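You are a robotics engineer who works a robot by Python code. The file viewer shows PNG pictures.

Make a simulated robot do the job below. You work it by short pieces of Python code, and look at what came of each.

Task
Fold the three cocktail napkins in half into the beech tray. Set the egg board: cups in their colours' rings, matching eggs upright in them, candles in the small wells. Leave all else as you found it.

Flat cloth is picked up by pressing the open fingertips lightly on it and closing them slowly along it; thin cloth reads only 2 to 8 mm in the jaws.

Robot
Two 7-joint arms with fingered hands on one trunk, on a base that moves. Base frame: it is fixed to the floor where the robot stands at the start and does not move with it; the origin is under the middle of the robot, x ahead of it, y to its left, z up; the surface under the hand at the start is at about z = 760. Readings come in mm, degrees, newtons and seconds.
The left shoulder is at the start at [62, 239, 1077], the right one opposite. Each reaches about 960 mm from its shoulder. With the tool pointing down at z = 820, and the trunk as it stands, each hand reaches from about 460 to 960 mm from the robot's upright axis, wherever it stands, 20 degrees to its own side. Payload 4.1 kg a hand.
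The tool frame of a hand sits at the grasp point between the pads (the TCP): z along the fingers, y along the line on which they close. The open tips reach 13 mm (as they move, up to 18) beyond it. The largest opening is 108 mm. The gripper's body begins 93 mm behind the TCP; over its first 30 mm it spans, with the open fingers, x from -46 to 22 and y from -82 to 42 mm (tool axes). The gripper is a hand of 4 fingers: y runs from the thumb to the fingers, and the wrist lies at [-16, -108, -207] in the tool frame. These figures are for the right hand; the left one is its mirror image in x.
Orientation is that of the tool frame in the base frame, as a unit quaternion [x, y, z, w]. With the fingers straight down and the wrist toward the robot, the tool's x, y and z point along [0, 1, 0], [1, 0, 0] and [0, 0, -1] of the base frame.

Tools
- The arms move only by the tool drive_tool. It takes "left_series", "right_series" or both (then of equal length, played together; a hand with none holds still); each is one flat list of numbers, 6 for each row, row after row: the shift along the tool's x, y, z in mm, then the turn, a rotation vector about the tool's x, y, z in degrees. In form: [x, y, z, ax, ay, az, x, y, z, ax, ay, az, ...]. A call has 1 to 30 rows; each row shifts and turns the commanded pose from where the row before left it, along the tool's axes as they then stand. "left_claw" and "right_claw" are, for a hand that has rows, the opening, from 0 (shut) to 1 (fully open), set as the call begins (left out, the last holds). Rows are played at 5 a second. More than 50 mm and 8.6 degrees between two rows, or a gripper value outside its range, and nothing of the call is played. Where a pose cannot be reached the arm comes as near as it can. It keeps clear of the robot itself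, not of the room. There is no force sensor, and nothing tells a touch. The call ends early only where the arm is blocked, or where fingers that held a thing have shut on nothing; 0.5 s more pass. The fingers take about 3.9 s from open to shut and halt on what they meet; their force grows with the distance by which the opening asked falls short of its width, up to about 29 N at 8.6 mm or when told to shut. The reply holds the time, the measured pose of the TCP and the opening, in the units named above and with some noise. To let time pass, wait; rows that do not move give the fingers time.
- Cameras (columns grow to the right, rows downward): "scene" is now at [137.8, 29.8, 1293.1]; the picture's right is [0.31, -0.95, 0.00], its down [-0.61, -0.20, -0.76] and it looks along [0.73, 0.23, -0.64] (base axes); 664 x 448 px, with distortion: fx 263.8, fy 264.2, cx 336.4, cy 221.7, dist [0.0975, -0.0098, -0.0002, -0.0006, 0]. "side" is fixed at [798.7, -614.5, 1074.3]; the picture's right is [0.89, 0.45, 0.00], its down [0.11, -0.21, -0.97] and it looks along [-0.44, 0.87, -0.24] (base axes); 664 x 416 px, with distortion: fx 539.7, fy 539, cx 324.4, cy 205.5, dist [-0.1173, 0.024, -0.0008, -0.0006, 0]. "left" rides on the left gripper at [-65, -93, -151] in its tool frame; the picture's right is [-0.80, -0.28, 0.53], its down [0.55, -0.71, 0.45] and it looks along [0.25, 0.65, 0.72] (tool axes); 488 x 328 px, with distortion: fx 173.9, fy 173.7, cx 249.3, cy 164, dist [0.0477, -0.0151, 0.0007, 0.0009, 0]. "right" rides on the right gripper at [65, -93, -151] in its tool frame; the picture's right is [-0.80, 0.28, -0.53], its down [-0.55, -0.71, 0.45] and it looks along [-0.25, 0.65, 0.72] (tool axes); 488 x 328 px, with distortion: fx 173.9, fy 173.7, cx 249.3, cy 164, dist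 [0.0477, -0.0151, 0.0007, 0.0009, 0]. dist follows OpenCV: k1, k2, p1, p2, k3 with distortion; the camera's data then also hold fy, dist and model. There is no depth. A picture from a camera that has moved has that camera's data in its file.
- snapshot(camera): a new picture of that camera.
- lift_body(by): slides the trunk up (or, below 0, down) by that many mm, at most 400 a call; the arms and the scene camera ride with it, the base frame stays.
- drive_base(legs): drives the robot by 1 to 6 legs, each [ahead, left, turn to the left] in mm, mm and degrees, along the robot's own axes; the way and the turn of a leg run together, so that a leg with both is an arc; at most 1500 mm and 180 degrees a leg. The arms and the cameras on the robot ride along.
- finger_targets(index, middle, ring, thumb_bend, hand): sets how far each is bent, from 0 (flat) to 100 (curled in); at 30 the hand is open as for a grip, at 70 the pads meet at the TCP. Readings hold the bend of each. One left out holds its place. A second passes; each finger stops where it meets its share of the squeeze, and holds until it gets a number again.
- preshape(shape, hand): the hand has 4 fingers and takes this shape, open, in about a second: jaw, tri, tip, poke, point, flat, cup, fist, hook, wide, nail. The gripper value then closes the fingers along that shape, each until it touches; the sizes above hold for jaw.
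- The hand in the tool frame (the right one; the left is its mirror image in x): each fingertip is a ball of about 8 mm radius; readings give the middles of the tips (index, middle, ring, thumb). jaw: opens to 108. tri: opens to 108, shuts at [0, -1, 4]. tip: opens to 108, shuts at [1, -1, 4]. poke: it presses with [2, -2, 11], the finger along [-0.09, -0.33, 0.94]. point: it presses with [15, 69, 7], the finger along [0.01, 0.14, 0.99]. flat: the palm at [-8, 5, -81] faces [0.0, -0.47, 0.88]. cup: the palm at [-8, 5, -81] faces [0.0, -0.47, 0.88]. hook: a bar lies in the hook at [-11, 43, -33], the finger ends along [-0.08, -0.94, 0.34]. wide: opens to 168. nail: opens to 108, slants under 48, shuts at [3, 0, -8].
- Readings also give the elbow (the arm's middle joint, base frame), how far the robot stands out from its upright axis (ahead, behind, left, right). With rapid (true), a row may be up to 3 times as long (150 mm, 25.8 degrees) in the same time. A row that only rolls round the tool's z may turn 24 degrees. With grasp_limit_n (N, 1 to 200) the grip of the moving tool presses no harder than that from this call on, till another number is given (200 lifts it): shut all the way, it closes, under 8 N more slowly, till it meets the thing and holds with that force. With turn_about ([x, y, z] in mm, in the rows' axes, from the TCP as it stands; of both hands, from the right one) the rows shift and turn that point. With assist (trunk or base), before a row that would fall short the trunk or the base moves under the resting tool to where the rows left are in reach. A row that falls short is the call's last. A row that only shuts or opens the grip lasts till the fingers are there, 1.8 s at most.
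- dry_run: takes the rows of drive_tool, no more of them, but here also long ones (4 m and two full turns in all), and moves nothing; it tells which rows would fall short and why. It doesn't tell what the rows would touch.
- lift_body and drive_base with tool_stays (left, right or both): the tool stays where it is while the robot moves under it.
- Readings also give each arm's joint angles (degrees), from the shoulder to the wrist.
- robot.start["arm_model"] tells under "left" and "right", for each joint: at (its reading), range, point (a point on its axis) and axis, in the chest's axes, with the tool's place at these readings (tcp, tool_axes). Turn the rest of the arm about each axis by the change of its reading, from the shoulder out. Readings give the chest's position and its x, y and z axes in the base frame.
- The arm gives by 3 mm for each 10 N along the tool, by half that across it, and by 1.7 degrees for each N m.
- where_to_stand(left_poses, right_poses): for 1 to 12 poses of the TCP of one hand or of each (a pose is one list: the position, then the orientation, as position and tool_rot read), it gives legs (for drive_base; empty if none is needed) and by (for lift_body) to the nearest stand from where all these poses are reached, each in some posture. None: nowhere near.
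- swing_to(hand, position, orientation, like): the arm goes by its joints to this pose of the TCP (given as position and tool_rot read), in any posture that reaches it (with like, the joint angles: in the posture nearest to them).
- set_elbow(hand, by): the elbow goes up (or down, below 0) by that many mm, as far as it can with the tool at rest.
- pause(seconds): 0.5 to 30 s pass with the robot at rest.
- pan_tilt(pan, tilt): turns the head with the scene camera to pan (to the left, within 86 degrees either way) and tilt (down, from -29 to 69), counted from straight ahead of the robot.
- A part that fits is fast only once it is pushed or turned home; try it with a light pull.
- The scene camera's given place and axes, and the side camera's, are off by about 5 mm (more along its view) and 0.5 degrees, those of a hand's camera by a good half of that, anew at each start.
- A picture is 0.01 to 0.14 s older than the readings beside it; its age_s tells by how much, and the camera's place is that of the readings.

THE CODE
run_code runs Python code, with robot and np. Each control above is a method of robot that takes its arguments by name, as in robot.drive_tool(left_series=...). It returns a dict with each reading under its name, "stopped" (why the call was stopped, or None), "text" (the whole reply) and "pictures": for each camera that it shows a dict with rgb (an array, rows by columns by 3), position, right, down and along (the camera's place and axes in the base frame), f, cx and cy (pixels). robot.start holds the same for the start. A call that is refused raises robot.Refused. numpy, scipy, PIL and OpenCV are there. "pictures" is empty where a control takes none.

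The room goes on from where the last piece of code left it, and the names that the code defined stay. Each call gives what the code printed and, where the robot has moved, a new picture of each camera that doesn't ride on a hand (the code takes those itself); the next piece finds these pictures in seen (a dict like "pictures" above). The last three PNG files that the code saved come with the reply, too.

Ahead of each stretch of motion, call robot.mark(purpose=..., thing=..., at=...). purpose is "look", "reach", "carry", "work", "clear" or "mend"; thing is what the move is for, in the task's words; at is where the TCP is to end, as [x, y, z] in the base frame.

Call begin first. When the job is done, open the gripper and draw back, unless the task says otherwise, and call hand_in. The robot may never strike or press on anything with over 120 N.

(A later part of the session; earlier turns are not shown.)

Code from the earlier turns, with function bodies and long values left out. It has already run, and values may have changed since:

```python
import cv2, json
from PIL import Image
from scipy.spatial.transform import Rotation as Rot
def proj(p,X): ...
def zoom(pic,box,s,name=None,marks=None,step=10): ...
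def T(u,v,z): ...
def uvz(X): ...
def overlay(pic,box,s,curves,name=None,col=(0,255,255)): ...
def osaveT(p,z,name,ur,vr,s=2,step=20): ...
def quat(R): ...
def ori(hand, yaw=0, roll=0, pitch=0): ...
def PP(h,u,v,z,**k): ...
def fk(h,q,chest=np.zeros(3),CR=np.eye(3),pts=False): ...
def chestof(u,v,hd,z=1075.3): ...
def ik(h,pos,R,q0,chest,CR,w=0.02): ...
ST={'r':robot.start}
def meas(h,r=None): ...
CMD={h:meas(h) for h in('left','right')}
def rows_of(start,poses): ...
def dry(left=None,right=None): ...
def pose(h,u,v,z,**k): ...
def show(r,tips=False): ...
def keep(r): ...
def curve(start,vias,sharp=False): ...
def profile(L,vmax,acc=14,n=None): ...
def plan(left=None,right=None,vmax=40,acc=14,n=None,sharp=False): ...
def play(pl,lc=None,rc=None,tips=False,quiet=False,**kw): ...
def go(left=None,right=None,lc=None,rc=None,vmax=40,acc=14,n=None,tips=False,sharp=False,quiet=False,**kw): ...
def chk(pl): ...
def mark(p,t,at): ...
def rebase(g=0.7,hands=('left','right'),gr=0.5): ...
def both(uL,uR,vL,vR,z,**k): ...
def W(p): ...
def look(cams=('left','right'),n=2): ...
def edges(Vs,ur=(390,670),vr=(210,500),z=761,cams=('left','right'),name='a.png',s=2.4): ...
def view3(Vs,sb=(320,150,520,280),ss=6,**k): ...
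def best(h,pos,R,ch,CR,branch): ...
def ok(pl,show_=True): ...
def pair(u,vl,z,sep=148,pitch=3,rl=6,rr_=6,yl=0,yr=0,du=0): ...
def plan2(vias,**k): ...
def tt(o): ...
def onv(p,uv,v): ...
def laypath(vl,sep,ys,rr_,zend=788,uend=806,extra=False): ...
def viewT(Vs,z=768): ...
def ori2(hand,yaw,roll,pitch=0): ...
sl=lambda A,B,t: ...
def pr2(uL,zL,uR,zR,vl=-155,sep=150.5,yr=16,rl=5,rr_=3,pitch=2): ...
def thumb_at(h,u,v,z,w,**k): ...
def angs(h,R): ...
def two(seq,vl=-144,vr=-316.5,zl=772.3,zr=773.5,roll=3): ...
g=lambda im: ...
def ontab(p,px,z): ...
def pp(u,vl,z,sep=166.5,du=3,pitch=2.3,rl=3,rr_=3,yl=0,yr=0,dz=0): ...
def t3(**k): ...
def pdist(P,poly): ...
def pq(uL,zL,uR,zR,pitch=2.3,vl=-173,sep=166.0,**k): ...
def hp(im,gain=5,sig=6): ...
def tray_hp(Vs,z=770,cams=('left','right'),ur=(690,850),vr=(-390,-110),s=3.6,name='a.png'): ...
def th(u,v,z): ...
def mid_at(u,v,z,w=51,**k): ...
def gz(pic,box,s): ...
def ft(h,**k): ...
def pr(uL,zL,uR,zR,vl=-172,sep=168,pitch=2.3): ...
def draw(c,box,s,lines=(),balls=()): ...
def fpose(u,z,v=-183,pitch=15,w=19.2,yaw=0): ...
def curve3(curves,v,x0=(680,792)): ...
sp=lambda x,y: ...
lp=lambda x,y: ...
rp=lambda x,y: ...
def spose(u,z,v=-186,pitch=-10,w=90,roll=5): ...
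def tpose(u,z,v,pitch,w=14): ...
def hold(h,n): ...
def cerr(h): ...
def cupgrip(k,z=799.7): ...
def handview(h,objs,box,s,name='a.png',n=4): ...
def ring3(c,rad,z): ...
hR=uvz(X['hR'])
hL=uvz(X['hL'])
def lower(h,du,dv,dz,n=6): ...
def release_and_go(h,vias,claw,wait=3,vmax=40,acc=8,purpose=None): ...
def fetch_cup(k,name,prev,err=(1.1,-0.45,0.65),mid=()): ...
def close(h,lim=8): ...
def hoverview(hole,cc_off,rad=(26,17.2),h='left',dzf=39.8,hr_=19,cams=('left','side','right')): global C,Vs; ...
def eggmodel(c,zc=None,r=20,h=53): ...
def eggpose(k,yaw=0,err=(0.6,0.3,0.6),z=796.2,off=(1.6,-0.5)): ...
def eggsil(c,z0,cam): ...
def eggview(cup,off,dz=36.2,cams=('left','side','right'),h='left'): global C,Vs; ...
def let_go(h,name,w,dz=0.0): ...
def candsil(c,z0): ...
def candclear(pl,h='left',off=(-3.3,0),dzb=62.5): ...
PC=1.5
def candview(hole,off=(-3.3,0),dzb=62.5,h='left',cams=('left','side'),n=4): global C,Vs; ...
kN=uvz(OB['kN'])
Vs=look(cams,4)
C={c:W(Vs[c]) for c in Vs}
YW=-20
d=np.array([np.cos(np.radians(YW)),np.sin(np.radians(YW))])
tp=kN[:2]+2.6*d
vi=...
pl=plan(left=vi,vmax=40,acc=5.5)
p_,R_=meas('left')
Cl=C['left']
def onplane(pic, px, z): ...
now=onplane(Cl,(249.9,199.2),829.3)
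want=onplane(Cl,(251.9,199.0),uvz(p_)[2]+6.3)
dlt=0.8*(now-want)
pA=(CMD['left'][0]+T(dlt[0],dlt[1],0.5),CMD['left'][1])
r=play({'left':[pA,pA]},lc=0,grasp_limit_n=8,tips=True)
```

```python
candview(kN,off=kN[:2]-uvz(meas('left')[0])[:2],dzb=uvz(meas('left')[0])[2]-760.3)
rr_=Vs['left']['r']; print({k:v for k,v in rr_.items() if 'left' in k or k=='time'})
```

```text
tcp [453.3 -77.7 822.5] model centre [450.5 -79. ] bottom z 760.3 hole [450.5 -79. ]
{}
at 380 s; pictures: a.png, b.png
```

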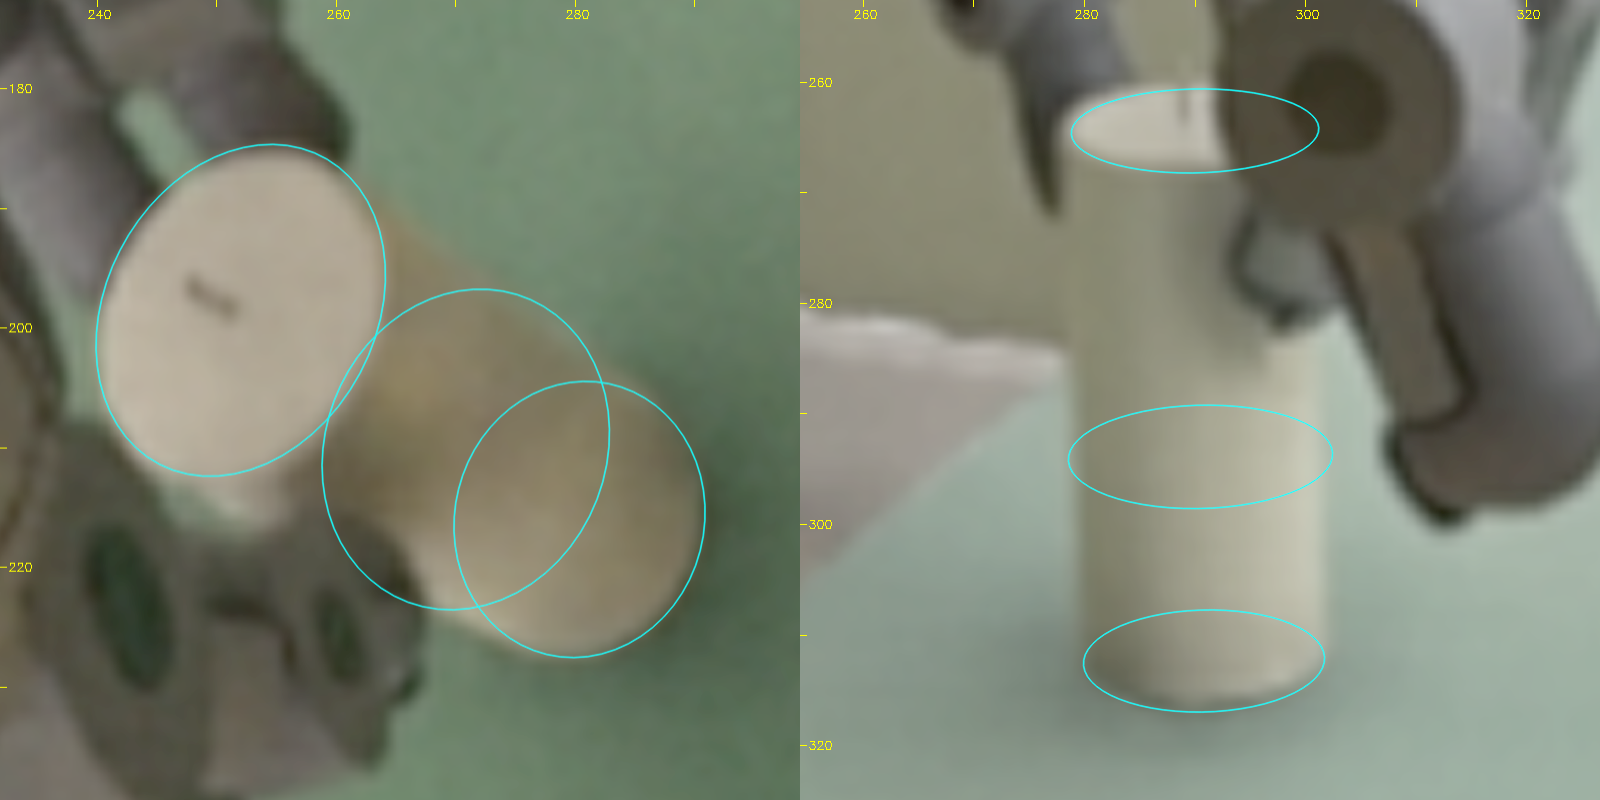

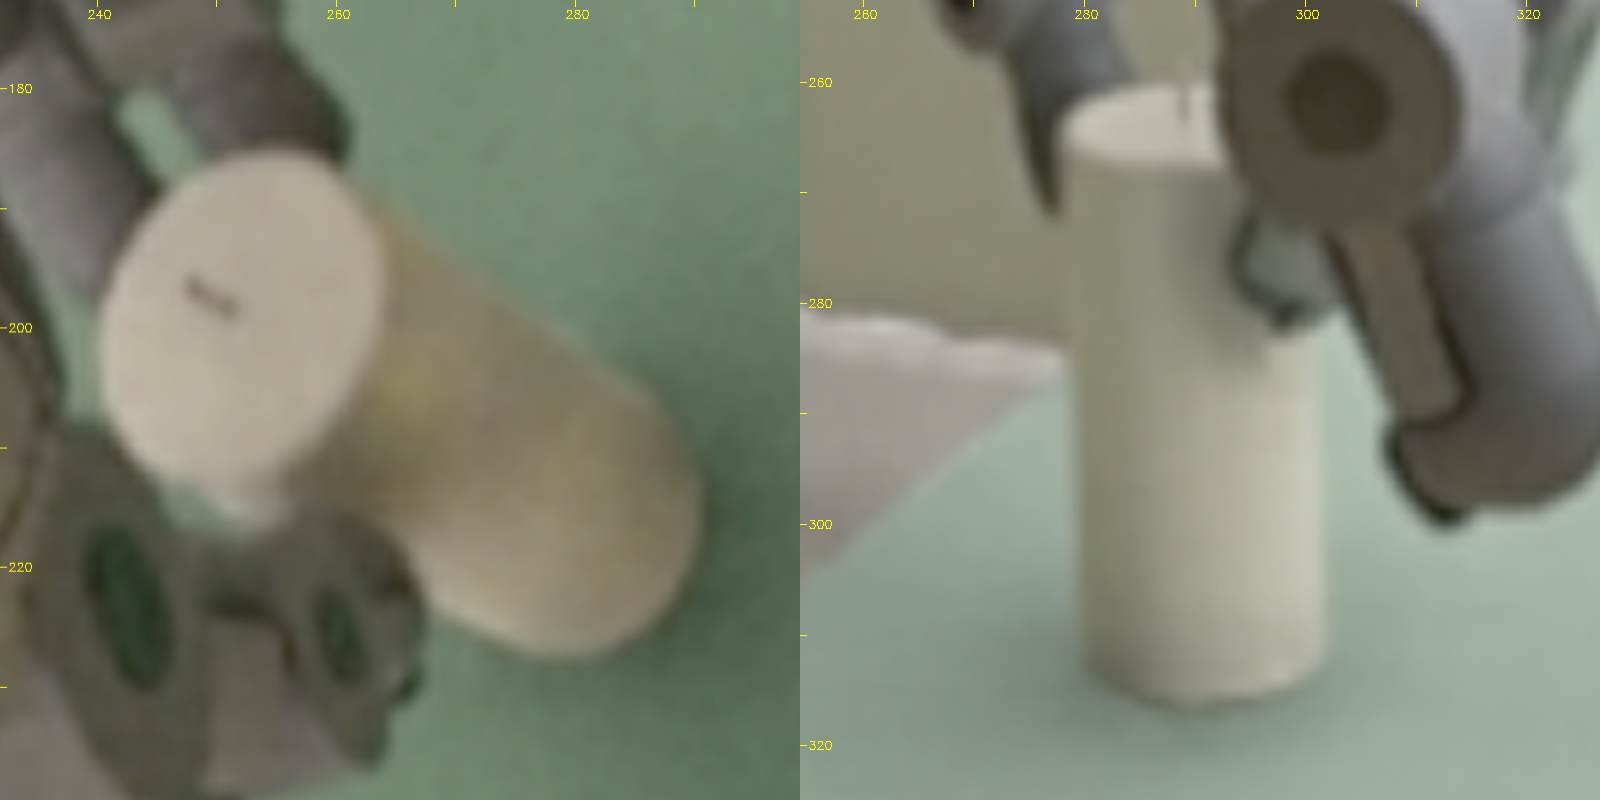

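```python
PC2=0.6
tgt=np.array([hR[0]+2.4,hR[1]-0.2,855.5]); c0=uvz(CMD['left'][0])
vi=[pose('left',c0[0]+1,c0[1],843,yaw=YW,pitch=PC),pose('left',530,-60,893,yaw=-14,pitch=PC),pose('left',655,-28,931,yaw=-3,pitch=PC2),pose('left',712,tgt[1],933,yaw=0,pitch=PC2),pose('left',740,tgt[1],913,yaw=0,pitch=PC2),
    pose('left',754,tgt[1],884,yaw=0,pitch=PC2),pose('left',766,tgt[1],863,yaw=0,pitch=PC2),pose('left',*tgt,yaw=0,pitch=PC2)]
pl=plan(left=vi,vmax=34,acc=6)
print(len(pl['left']),candclear(pl))
if ok(pl):
    mark('carry','candle',vi[-1][0])
    r=play(pl,tips=True)
    candview(hR,off=(-2.4,0))
```

```text
18 12.24239737539734
left uvz [779.03 -23.36 857.3 ] err [0.09 0.24 1.8 ] rot [ 0.05  0.03 -0.08] w 14.8 bend [61.0, 71.0, 100.0, 62.0] elbow [ 435.  246. 1044.] q [ 62.  32. -64.  86.  34. -73.  67.]
   tips [[-10.8, 17.6, 4.6], [9.9, 7.0, 3.2], [26.7, -5.0, -71.0], [1.3, -20.0, 3.3]] 
   -> [[796.7, -34.2, 852.9], [786.1, -13.5, 854.2], [773.4, 3.3, 928.3], [759.1, -22.0, 853.8]]
right uvz [ 609.65 -340.49  919.6 ] err [-0.35 -0.49 -0.4 ] rot [-0.23 -0.29 -0.41] w 14.4 bend [64.0, 64.0, 64.0, 64.0] elbow [ 329. -645. 1120.] q [  53.   65.  -47.  114. -129.   77. -121.]
   tips [[9.2, 14.7, 5.8], [-9.2, 14.9, 4.8], [-27.5, 16.0, 0.9], [0.3, -16.5, 3.3]] 
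   -> [[624.5, -331.4, 914.1], [624.6, -349.8, 915.2], [625.5, -368.1, 919.2], [593.2, -340.1, 915.9]]
t 384.4 base [16.7, -113.7, 6.0] chest [24.6, -108.8, 1171.4]
tcp [779.  -23.4 857.3] model centre [776.6 -23.4] bottom z 794.8 hole [776.5 -23.4]
at 384 s; pictures: scene, side, a.png, b.png
```

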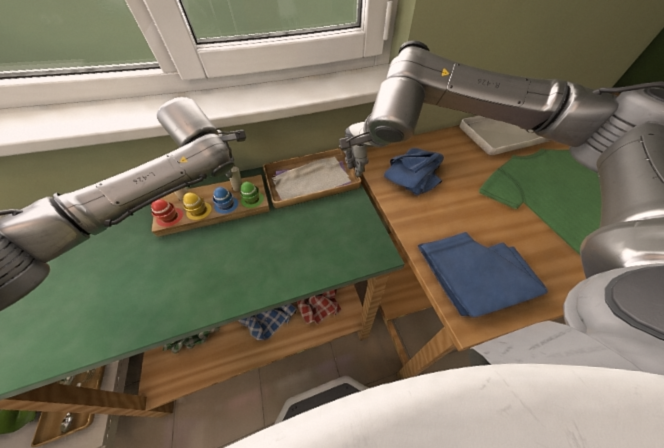

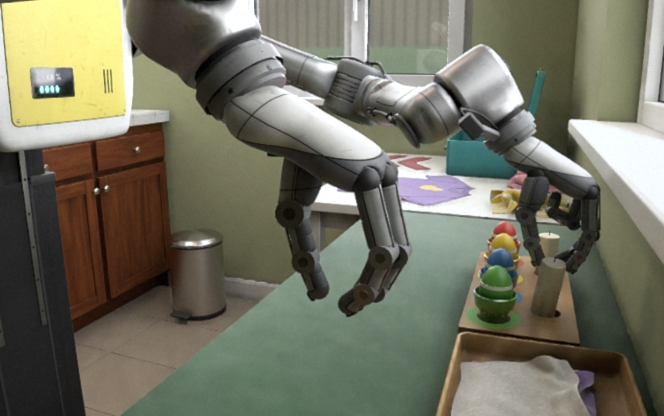

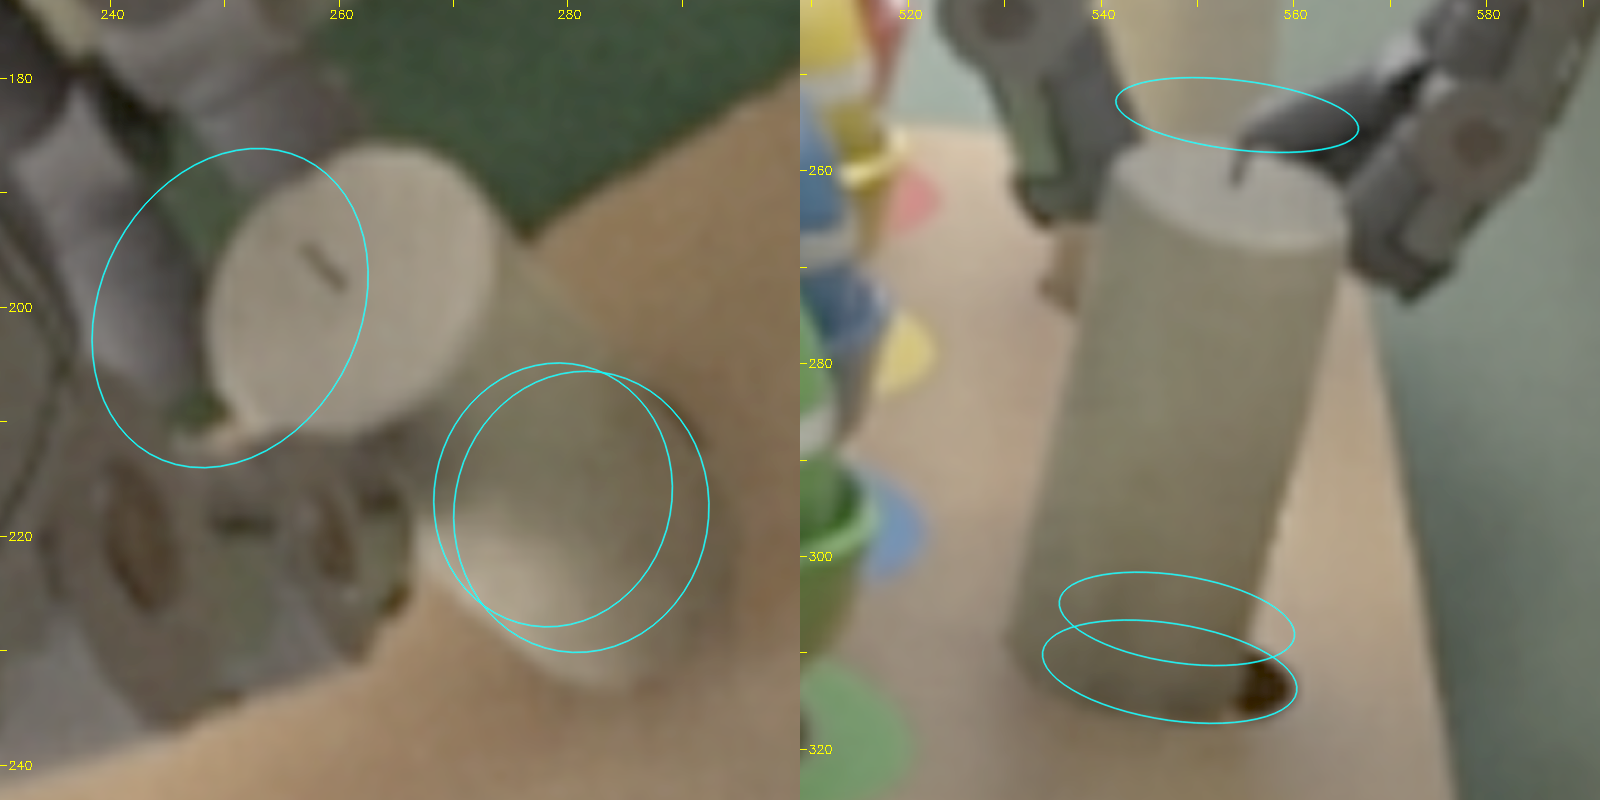

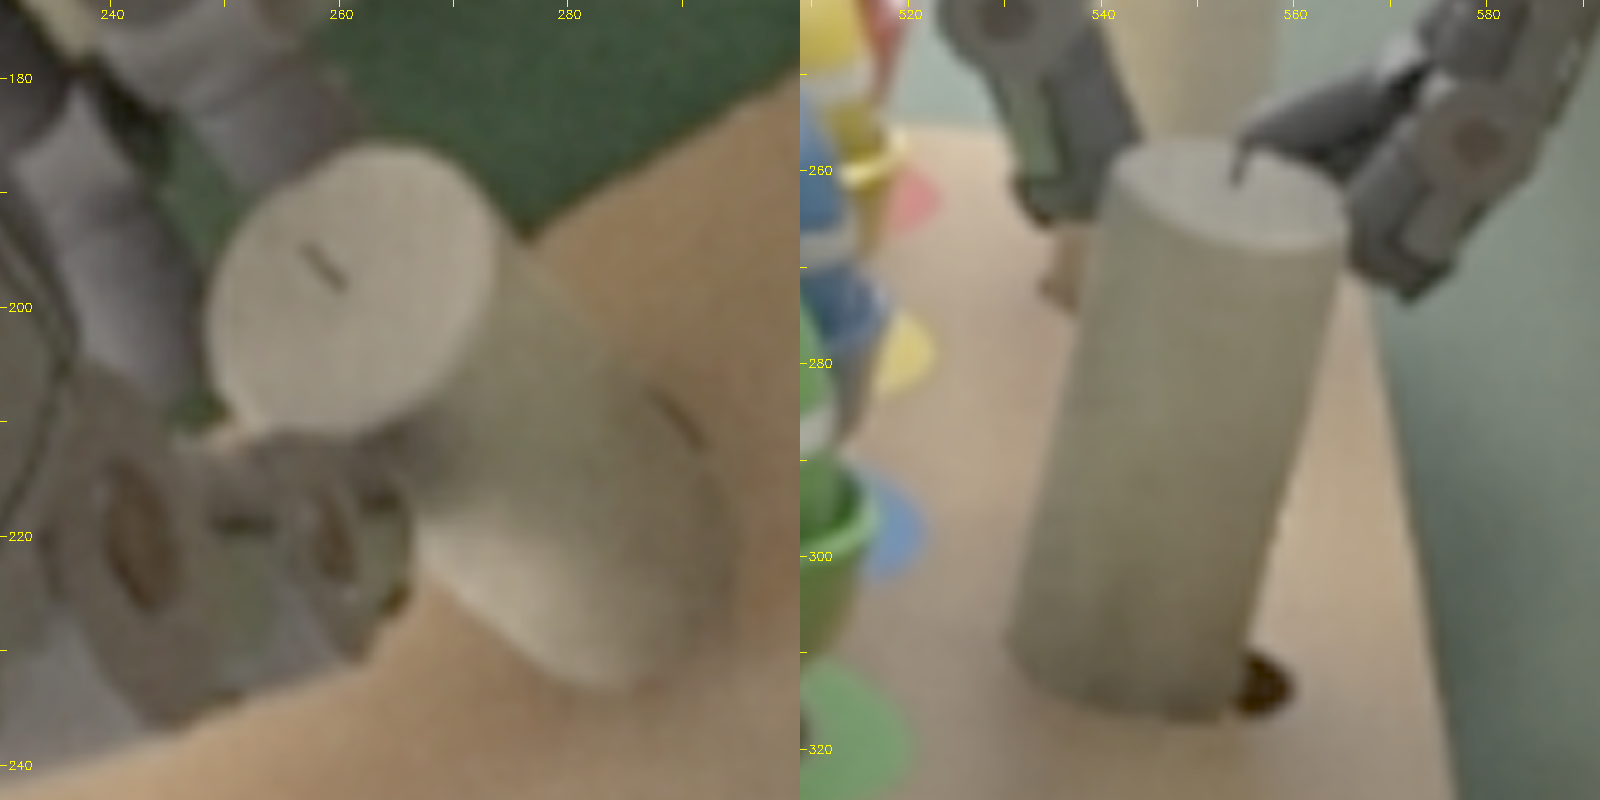

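```python
Vs=look(('left','side','scene'),6); C={c:W(Vs[c]) for c in Vs}
ims=[]
boxes={'left':(236,176,306,246),'side':(518,245,598,325),'scene':(215,155,260,200)}
for c in('left','side'):
    bx=boxes[c]; im=zoom(C[c],bx,1000/(bx[2]-bx[0]),step=5); ims.append(cv2.resize(g(im),(1000,1000)))
Image.fromarray(np.hstack(ims)).save('a.png')
Image.fromarray(g(zoom(C['scene'],boxes['scene'],20,step=5))).save('b.png')
```

```text
at 384 s; pictures: a.png, b.png
```

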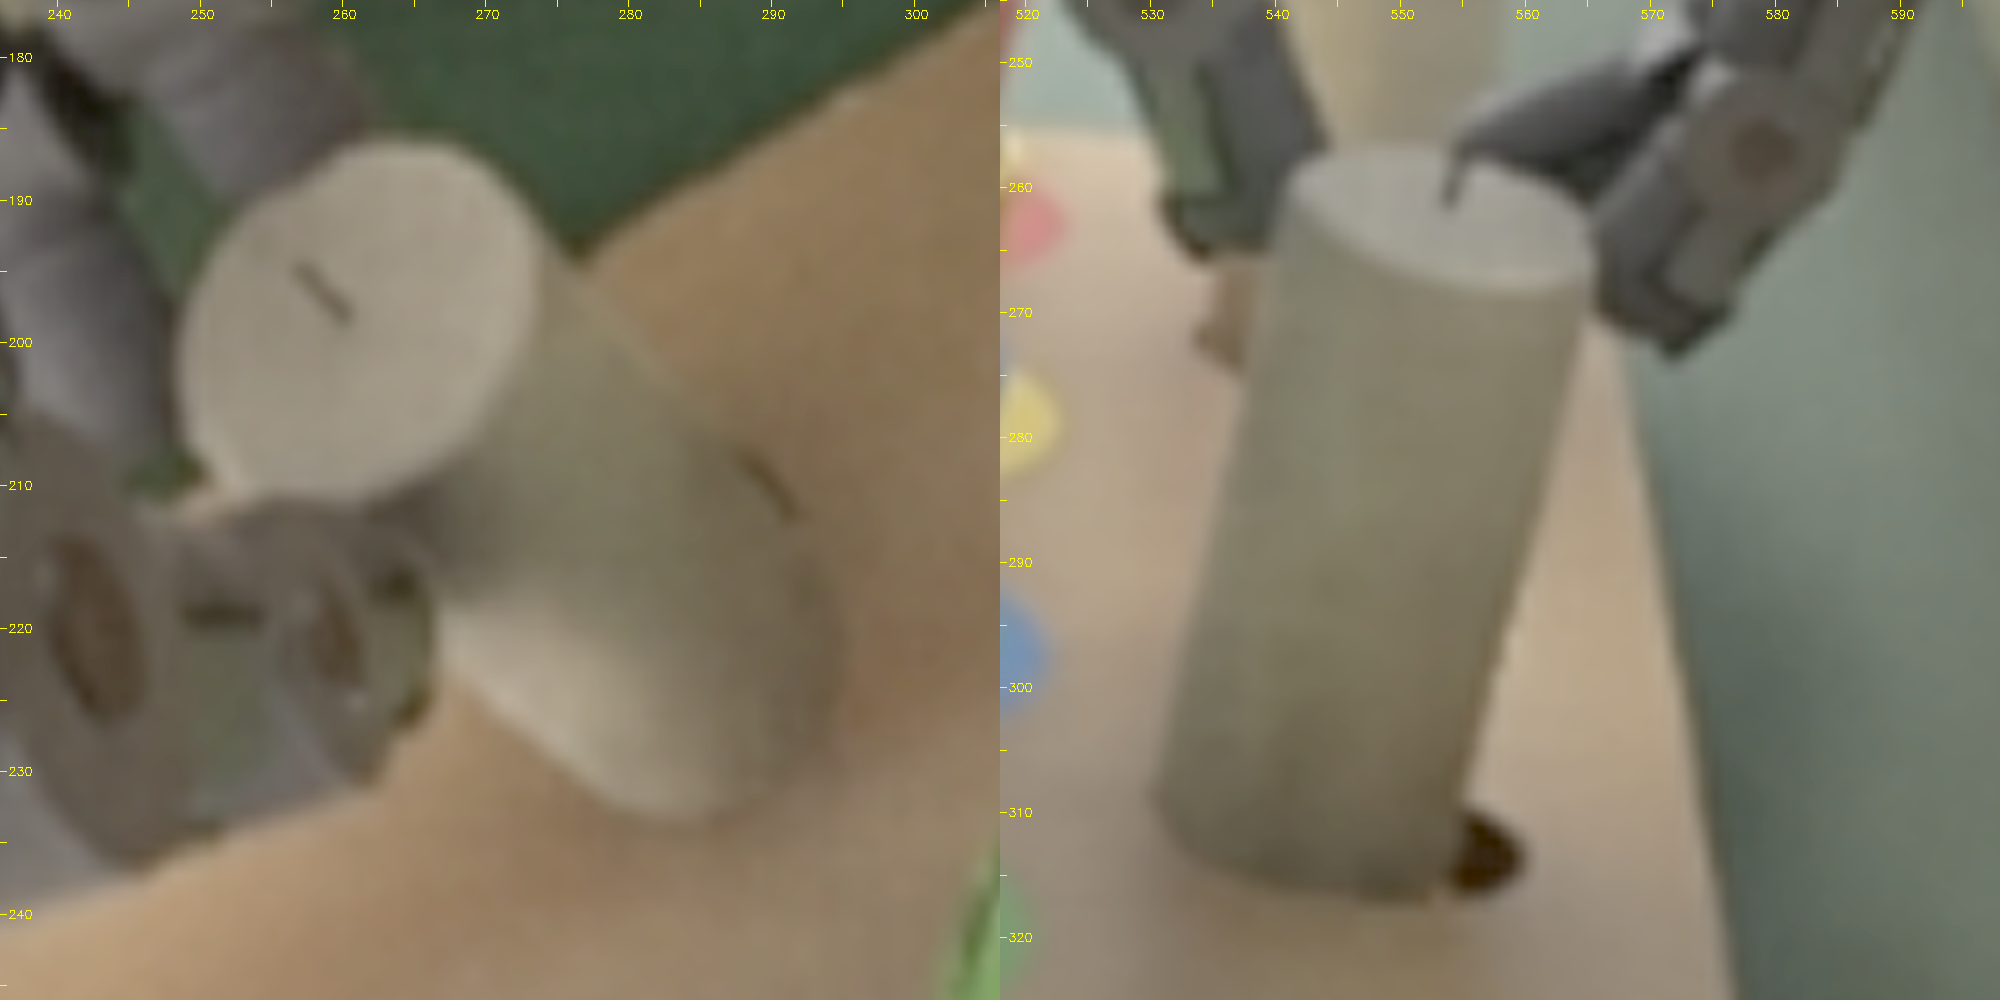

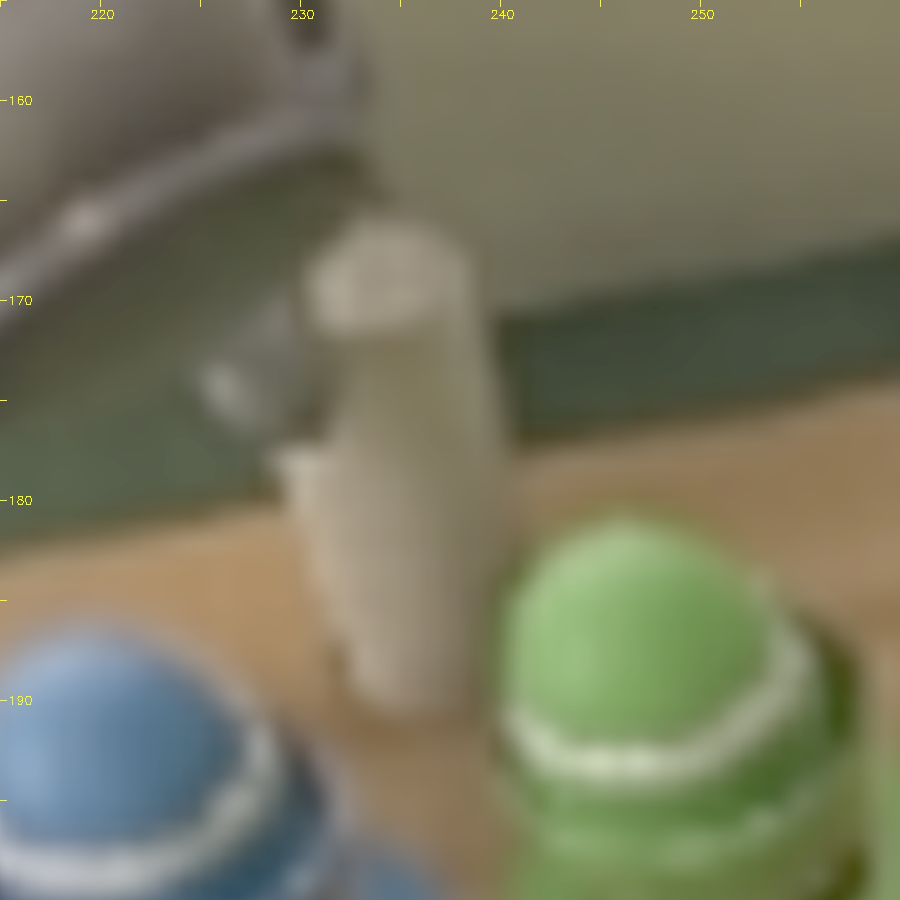

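```python
from scipy.optimize import least_squares
from scipy.spatial import ConvexHull
def cyl(x,rad=14.75,Hh=69,n=90):
    b_=np.array(x[:3]); ax=np.array([x[3],x[4],1.0]); ax/=np.linalg.norm(ax)
    e1=np.cross([0,1,0],ax); e1/=np.linalg.norm(e1); e2=np.cross(ax,e1); t=np.linspace(0,2*np.pi,n)
    ring=rad*(np.outer(np.cos(t),e1)+np.outer(np.sin(t),e2))
    f=lambda A:np.array([T(*p) for p in A])
    return f(b_+ring),f(b_+Hh*ax+ring),T(*(b_+Hh*ax)),ax
def sdist(poly,pts):
    poly=np.asarray(poly); out=[]
    A=poly;B=np.roll(poly,-1,0);E=B-A;L=(E**2).sum(1)+1e-12
    for p in pts:
        t=np.clip(((p-A)*E).sum(1)/L,0,1); d=np.linalg.norm(A+t[:,None]*E-p,axis=1).min()
        out.append(d*(1 if cv2.pointPolygonTest(poly.astype(np.float32),(float(p[0]),float(p[1])),False)<0 else -1))
    return np.array(out)
def fitcyl(obs,x0,shift={'left':(0.8,0.3),'side':(0,0),'scene':(0,0)}):
    def res(x):
        bo,to,tc,ax=cyl(x); out=[]
        for c,o in obs.items():
            sh=np.array(shift[c]); pt=proj(C[c],to)+sh; pb=proj(C[c],bo)+sh; al=np.vstack([pt,pb]); hull=al[ConvexHull(al).vertices]
            if len(o.get('top',[])): out+=list(sdist(pt,o['top']))
            if len(o.get('sil',[])): out+=list(sdist(hull,o['sil']))
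            if 'wick' in o: out+=list((proj(C[c],tc[None]).ravel()+sh-o['wick'])*1.0)
        return np.array(out)
    s_=least_squares(res,x0,x_scale=[1,1,1,.015,.015],diff_step=None,jac='3-point',loss='soft_l1',f_scale=0.5); return s_.x,np.sqrt(np.mean(res(s_.x)**2))
fl=lambda P_:np.array(P_,float)/(1000/70)+[236,176]
fs=lambda P_:(np.array(P_,float)-[1000,0])/12.5+[518,245]
obs={'left':{'top':fl([(400,140),(460,152),(510,190),(540,260),(525,345),(480,425),(420,475),(200,460),(177,370),(195,280),(245,210)]),'wick':fl((352,320)),
  'sil':fl([(445,660),(520,735),(590,790),(670,820),(760,800),(820,740),(845,650),(830,560),(600,300),(690,410),(760,480)])},
 'side':{'top':fs([(1290,185),(1330,153),(1390,145),(1480,158),(1560,195),(1597,255),(1560,285),(1490,290),(1400,270),(1330,230)]),'wick':fs((1450,208)),
  'sil':fs([(1265,290),(1225,470),(1185,650),(1152,790),(1583,330),(1545,500),(1500,670),(1465,800),(1175,840),(1240,878),(1320,897),(1400,903)])}}
xc,rms=fitcyl(obs,[770,-25,789,0.1,-0.05])
bo,to,tc,ax=cyl(xc); print(xc,rms,'top',uvz(tc),'tilt',np.degrees(np.arctan(xc[3:])),'low z',bo[:,2].min(),uvz(bo[bo[:,2].argmin()]))
p_,R_=meas('left'); print('top in tool',R_.T@(tc-p_),'bottom in tool',R_.T@(T(*xc[:3])-p_))
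for tpn in np.array(ST['r']['left_fingertips'])[[0,1,3]]:
    w_=uvz(R_@tpn+p_)-xc[:3]; s_=w_@ax; print('tip along',69-s_,'radial',np.linalg.norm(w_-s_*ax),(w_-s_*ax))
ims=[]
for c in('left','side'):
    bx=boxes[c]; ims.append(cv2.resize(g(overlay(C[c],bx,1000/(bx[2]-bx[0]),[bo,to,ring3(hR,16,787.35)])),(1000,1000)))
Image.fromarray(np.hstack(ims)).save('a.png')
Image.fromarray(g(overlay(C['scene'],boxes['scene'],20,[bo,to,ring3(hR,16,787.35)]))).save('b.png')
```

```text
[770.27 -24.41 787.83   0.1   -0.1 ] 0.2697040931480347 top [776.88 -31.32 856.16] tilt [ 5.53 -5.77] low z 785.7842393793624 [780.64 -34.7  785.78]
top in tool [-7.96 -2.14  1.11] bottom in tool [-1.13 -9.45 69.38]
tip along 1.0821994252680582 radial 20.217559436620558 [19.87 -2.97 -2.22]
tip along 2.8683115253489007 radial 19.96809304207477 [ 9.46 17.56  0.86]
tip along 4.974807021157446 radial 19.616086375328372 [-17.35   8.79   2.57]
at 384 s; pictures: a.png, b.png
```

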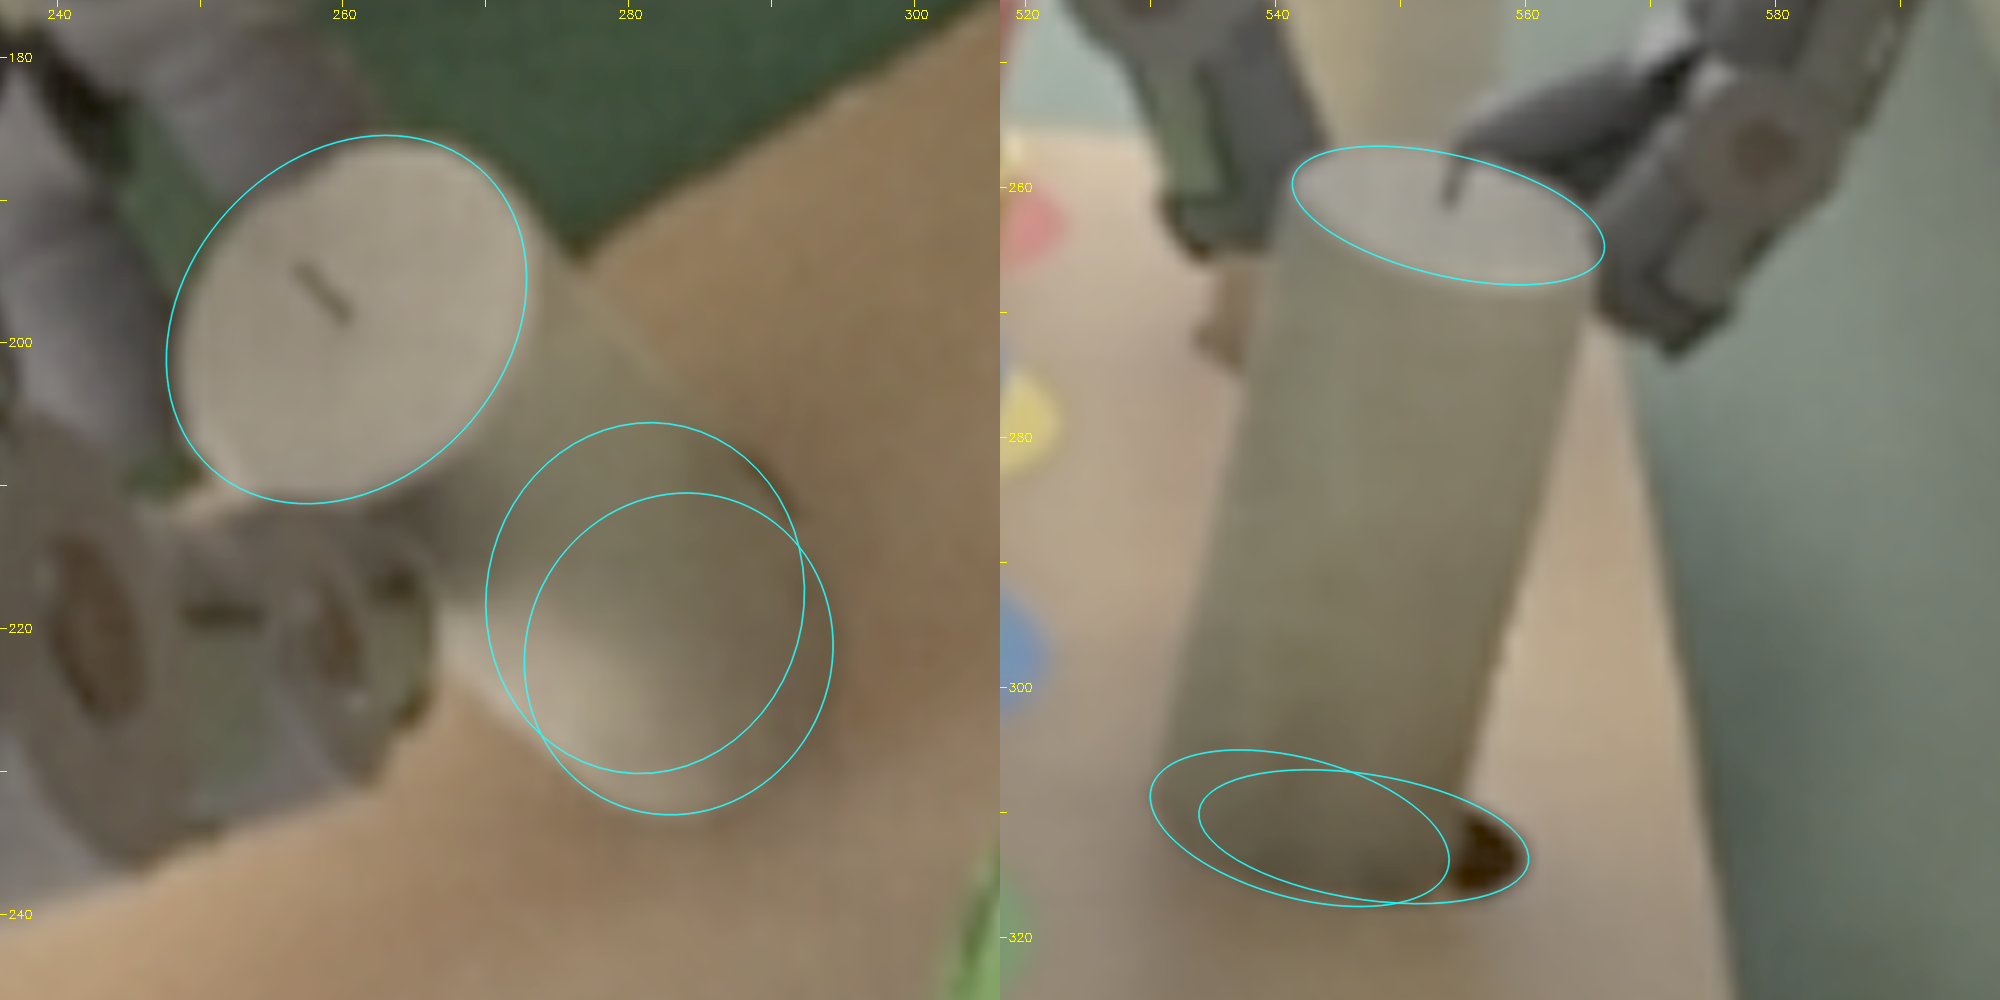

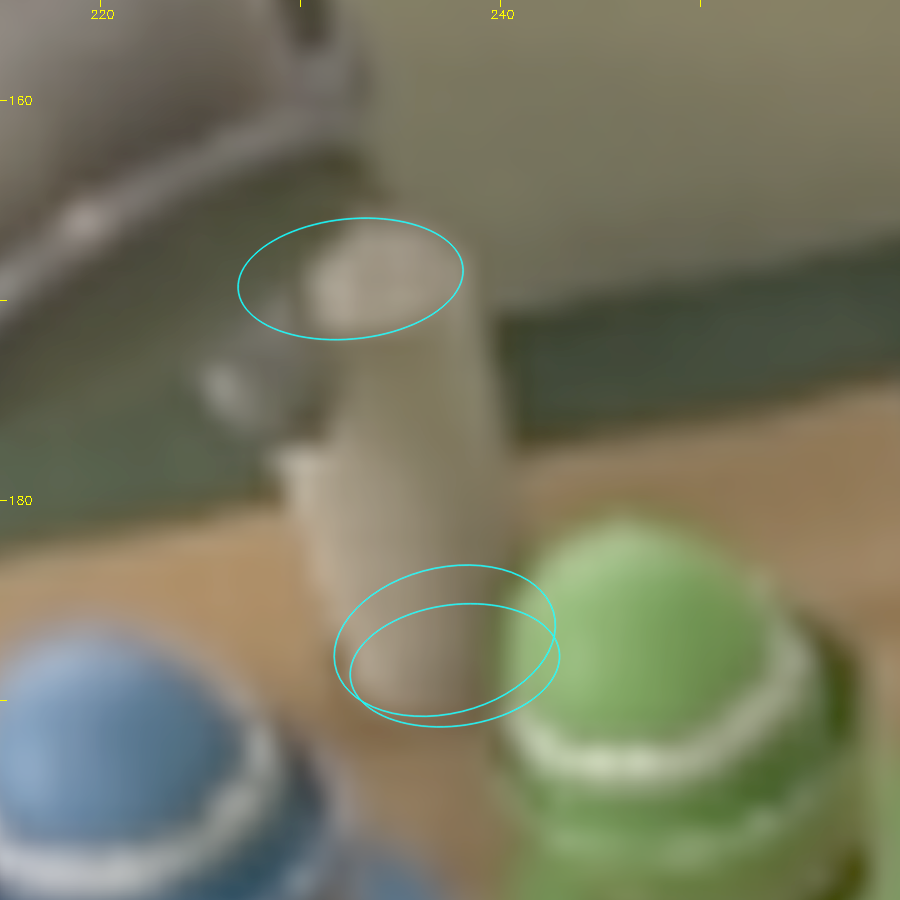

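```python
def cmove(xc,b2,tilt2,fr,zextra=None,e0=(0,0.25,0.6)):
    p_,R_=meas('left'); b1=T(*xc[:3]); a1=T(xc[3],xc[4],1.0); a1/=np.linalg.norm(a1)
    a2=T(np.tan(np.radians(tilt2[0])),np.tan(np.radians(tilt2[1])),1.0); a2/=np.linalg.norm(a2)
    cr=np.cross(a1,a2); rv=cr/np.linalg.norm(cr)*np.arcsin(np.linalg.norm(cr)); out=[]
    for i,f in enumerate(fr):
        Rr=Rot.from_rotvec(rv*f).as_matrix(); bb=b1+(T(*b2)-b1)*f+T(0,0,0 if zextra is None else zextra[i])
        out.append((bb+Rr@(p_-b1)-T(*e0),Rr@CMD['left'][1]))
    return out
seq=cmove(xc,(776.2,-23.6,xc[2]-0.4),(2,-2),[0.05,0.35,0.75,1.0],[0.5,0.6,0.3,0])
for p__,R__ in seq: print(uvz(p__).round(1), 'knuckle',uvz(p__+R__@[0,42,-100]).round(1))
print('now',uvz(CMD['left'][0]),uvz(meas('left')[0]))
mark('mend','candle',seq[-1][0])
r=play({'left':seq},tips=True)
Vs=look(('left','side'),2); C={c:W(Vs[c]) for c in Vs}
xe=np.array([776.2,-23.6,xc[2]-0.4,np.tan(np.radians(2)),np.tan(np.radians(-2))])
def cshow(x):
    bo,to,tc,ax=cyl(x); ims=[];ims2=[]
    for c in('left','side'):
        bx=boxes[c]; ims.append(cv2.resize(g(overlay(C[c],bx,1000/(bx[2]-bx[0]),[bo,to,ring3(hR,16,787.35)])),(1000,1000)))
        ims2.append(cv2.resize(g(zoom(C[c],bx,1000/(bx[2]-bx[0]),step=5)),(1000,1000)))
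    Image.fromarray(np.hstack(ims)).save('a.png'); Image.fromarray(np.hstack(ims2)).save('b.png')
cshow(xe)
```

```text
[779.1 -23.3 857.2] knuckle [819.8 -23.  957.8]
[779.6 -21.7 857.3] knuckle [818.4 -19.4 958.6]
[780.3 -19.6 856.9] knuckle [816.6 -14.6 959. ]
[780.7 -18.2 856.5] knuckle [815.4 -11.6 959. ]
now [778.94 -23.6  855.5 ] [779.03 -23.36 857.3 ]
left uvz [780.4  -17.97 857.  ] err [-0.29  0.27  0.51] rot [ 0.13  0.08 -0.1 ] w 15.2 bend [62.0, 71.0, 100.0, 62.0] elbow [ 424.  262. 1032.] q [ 58.  34. -62.  89.  31. -69.  70.]
   tips [[-10.8, 17.6, 4.6], [10.4, 6.9, 1.9], [26.7, -5.0, -71.0], [1.3, -20.0, 3.3]] 
   -> [[798.2, -29.0, 854.3], [787.4, -7.7, 854.9], [770.5, 13.2, 925.6], [760.7, -16.9, 852.2]]
right uvz [ 609.74 -340.6   919.6 ] err [-0.26 -0.6  -0.4 ] rot [-0.23 -0.29 -0.41] w 14.4 bend [64.0, 64.0, 64.0, 64.0] elbow [ 329. -645. 1120.] q [  53.   65.  -47.  114. -129.   77. -121.]
   tips [[9.2, 14.7, 5.8], [-9.2, 14.9, 4.8], [-27.5, 16.0, 0.9], [0.3, -16.5, 3.3]] 
   -> [[624.6, -331.5, 914.1], [624.7, -349.9, 915.2], [625.6, -368.2, 919.2], [593.3, -340.2, 915.9]]
t 385.7 base [16.7, -113.7, 6.0] chest [24.8, -108.7, 1171.4]
at 386 s; pictures: scene, side, a.png, b.png
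```

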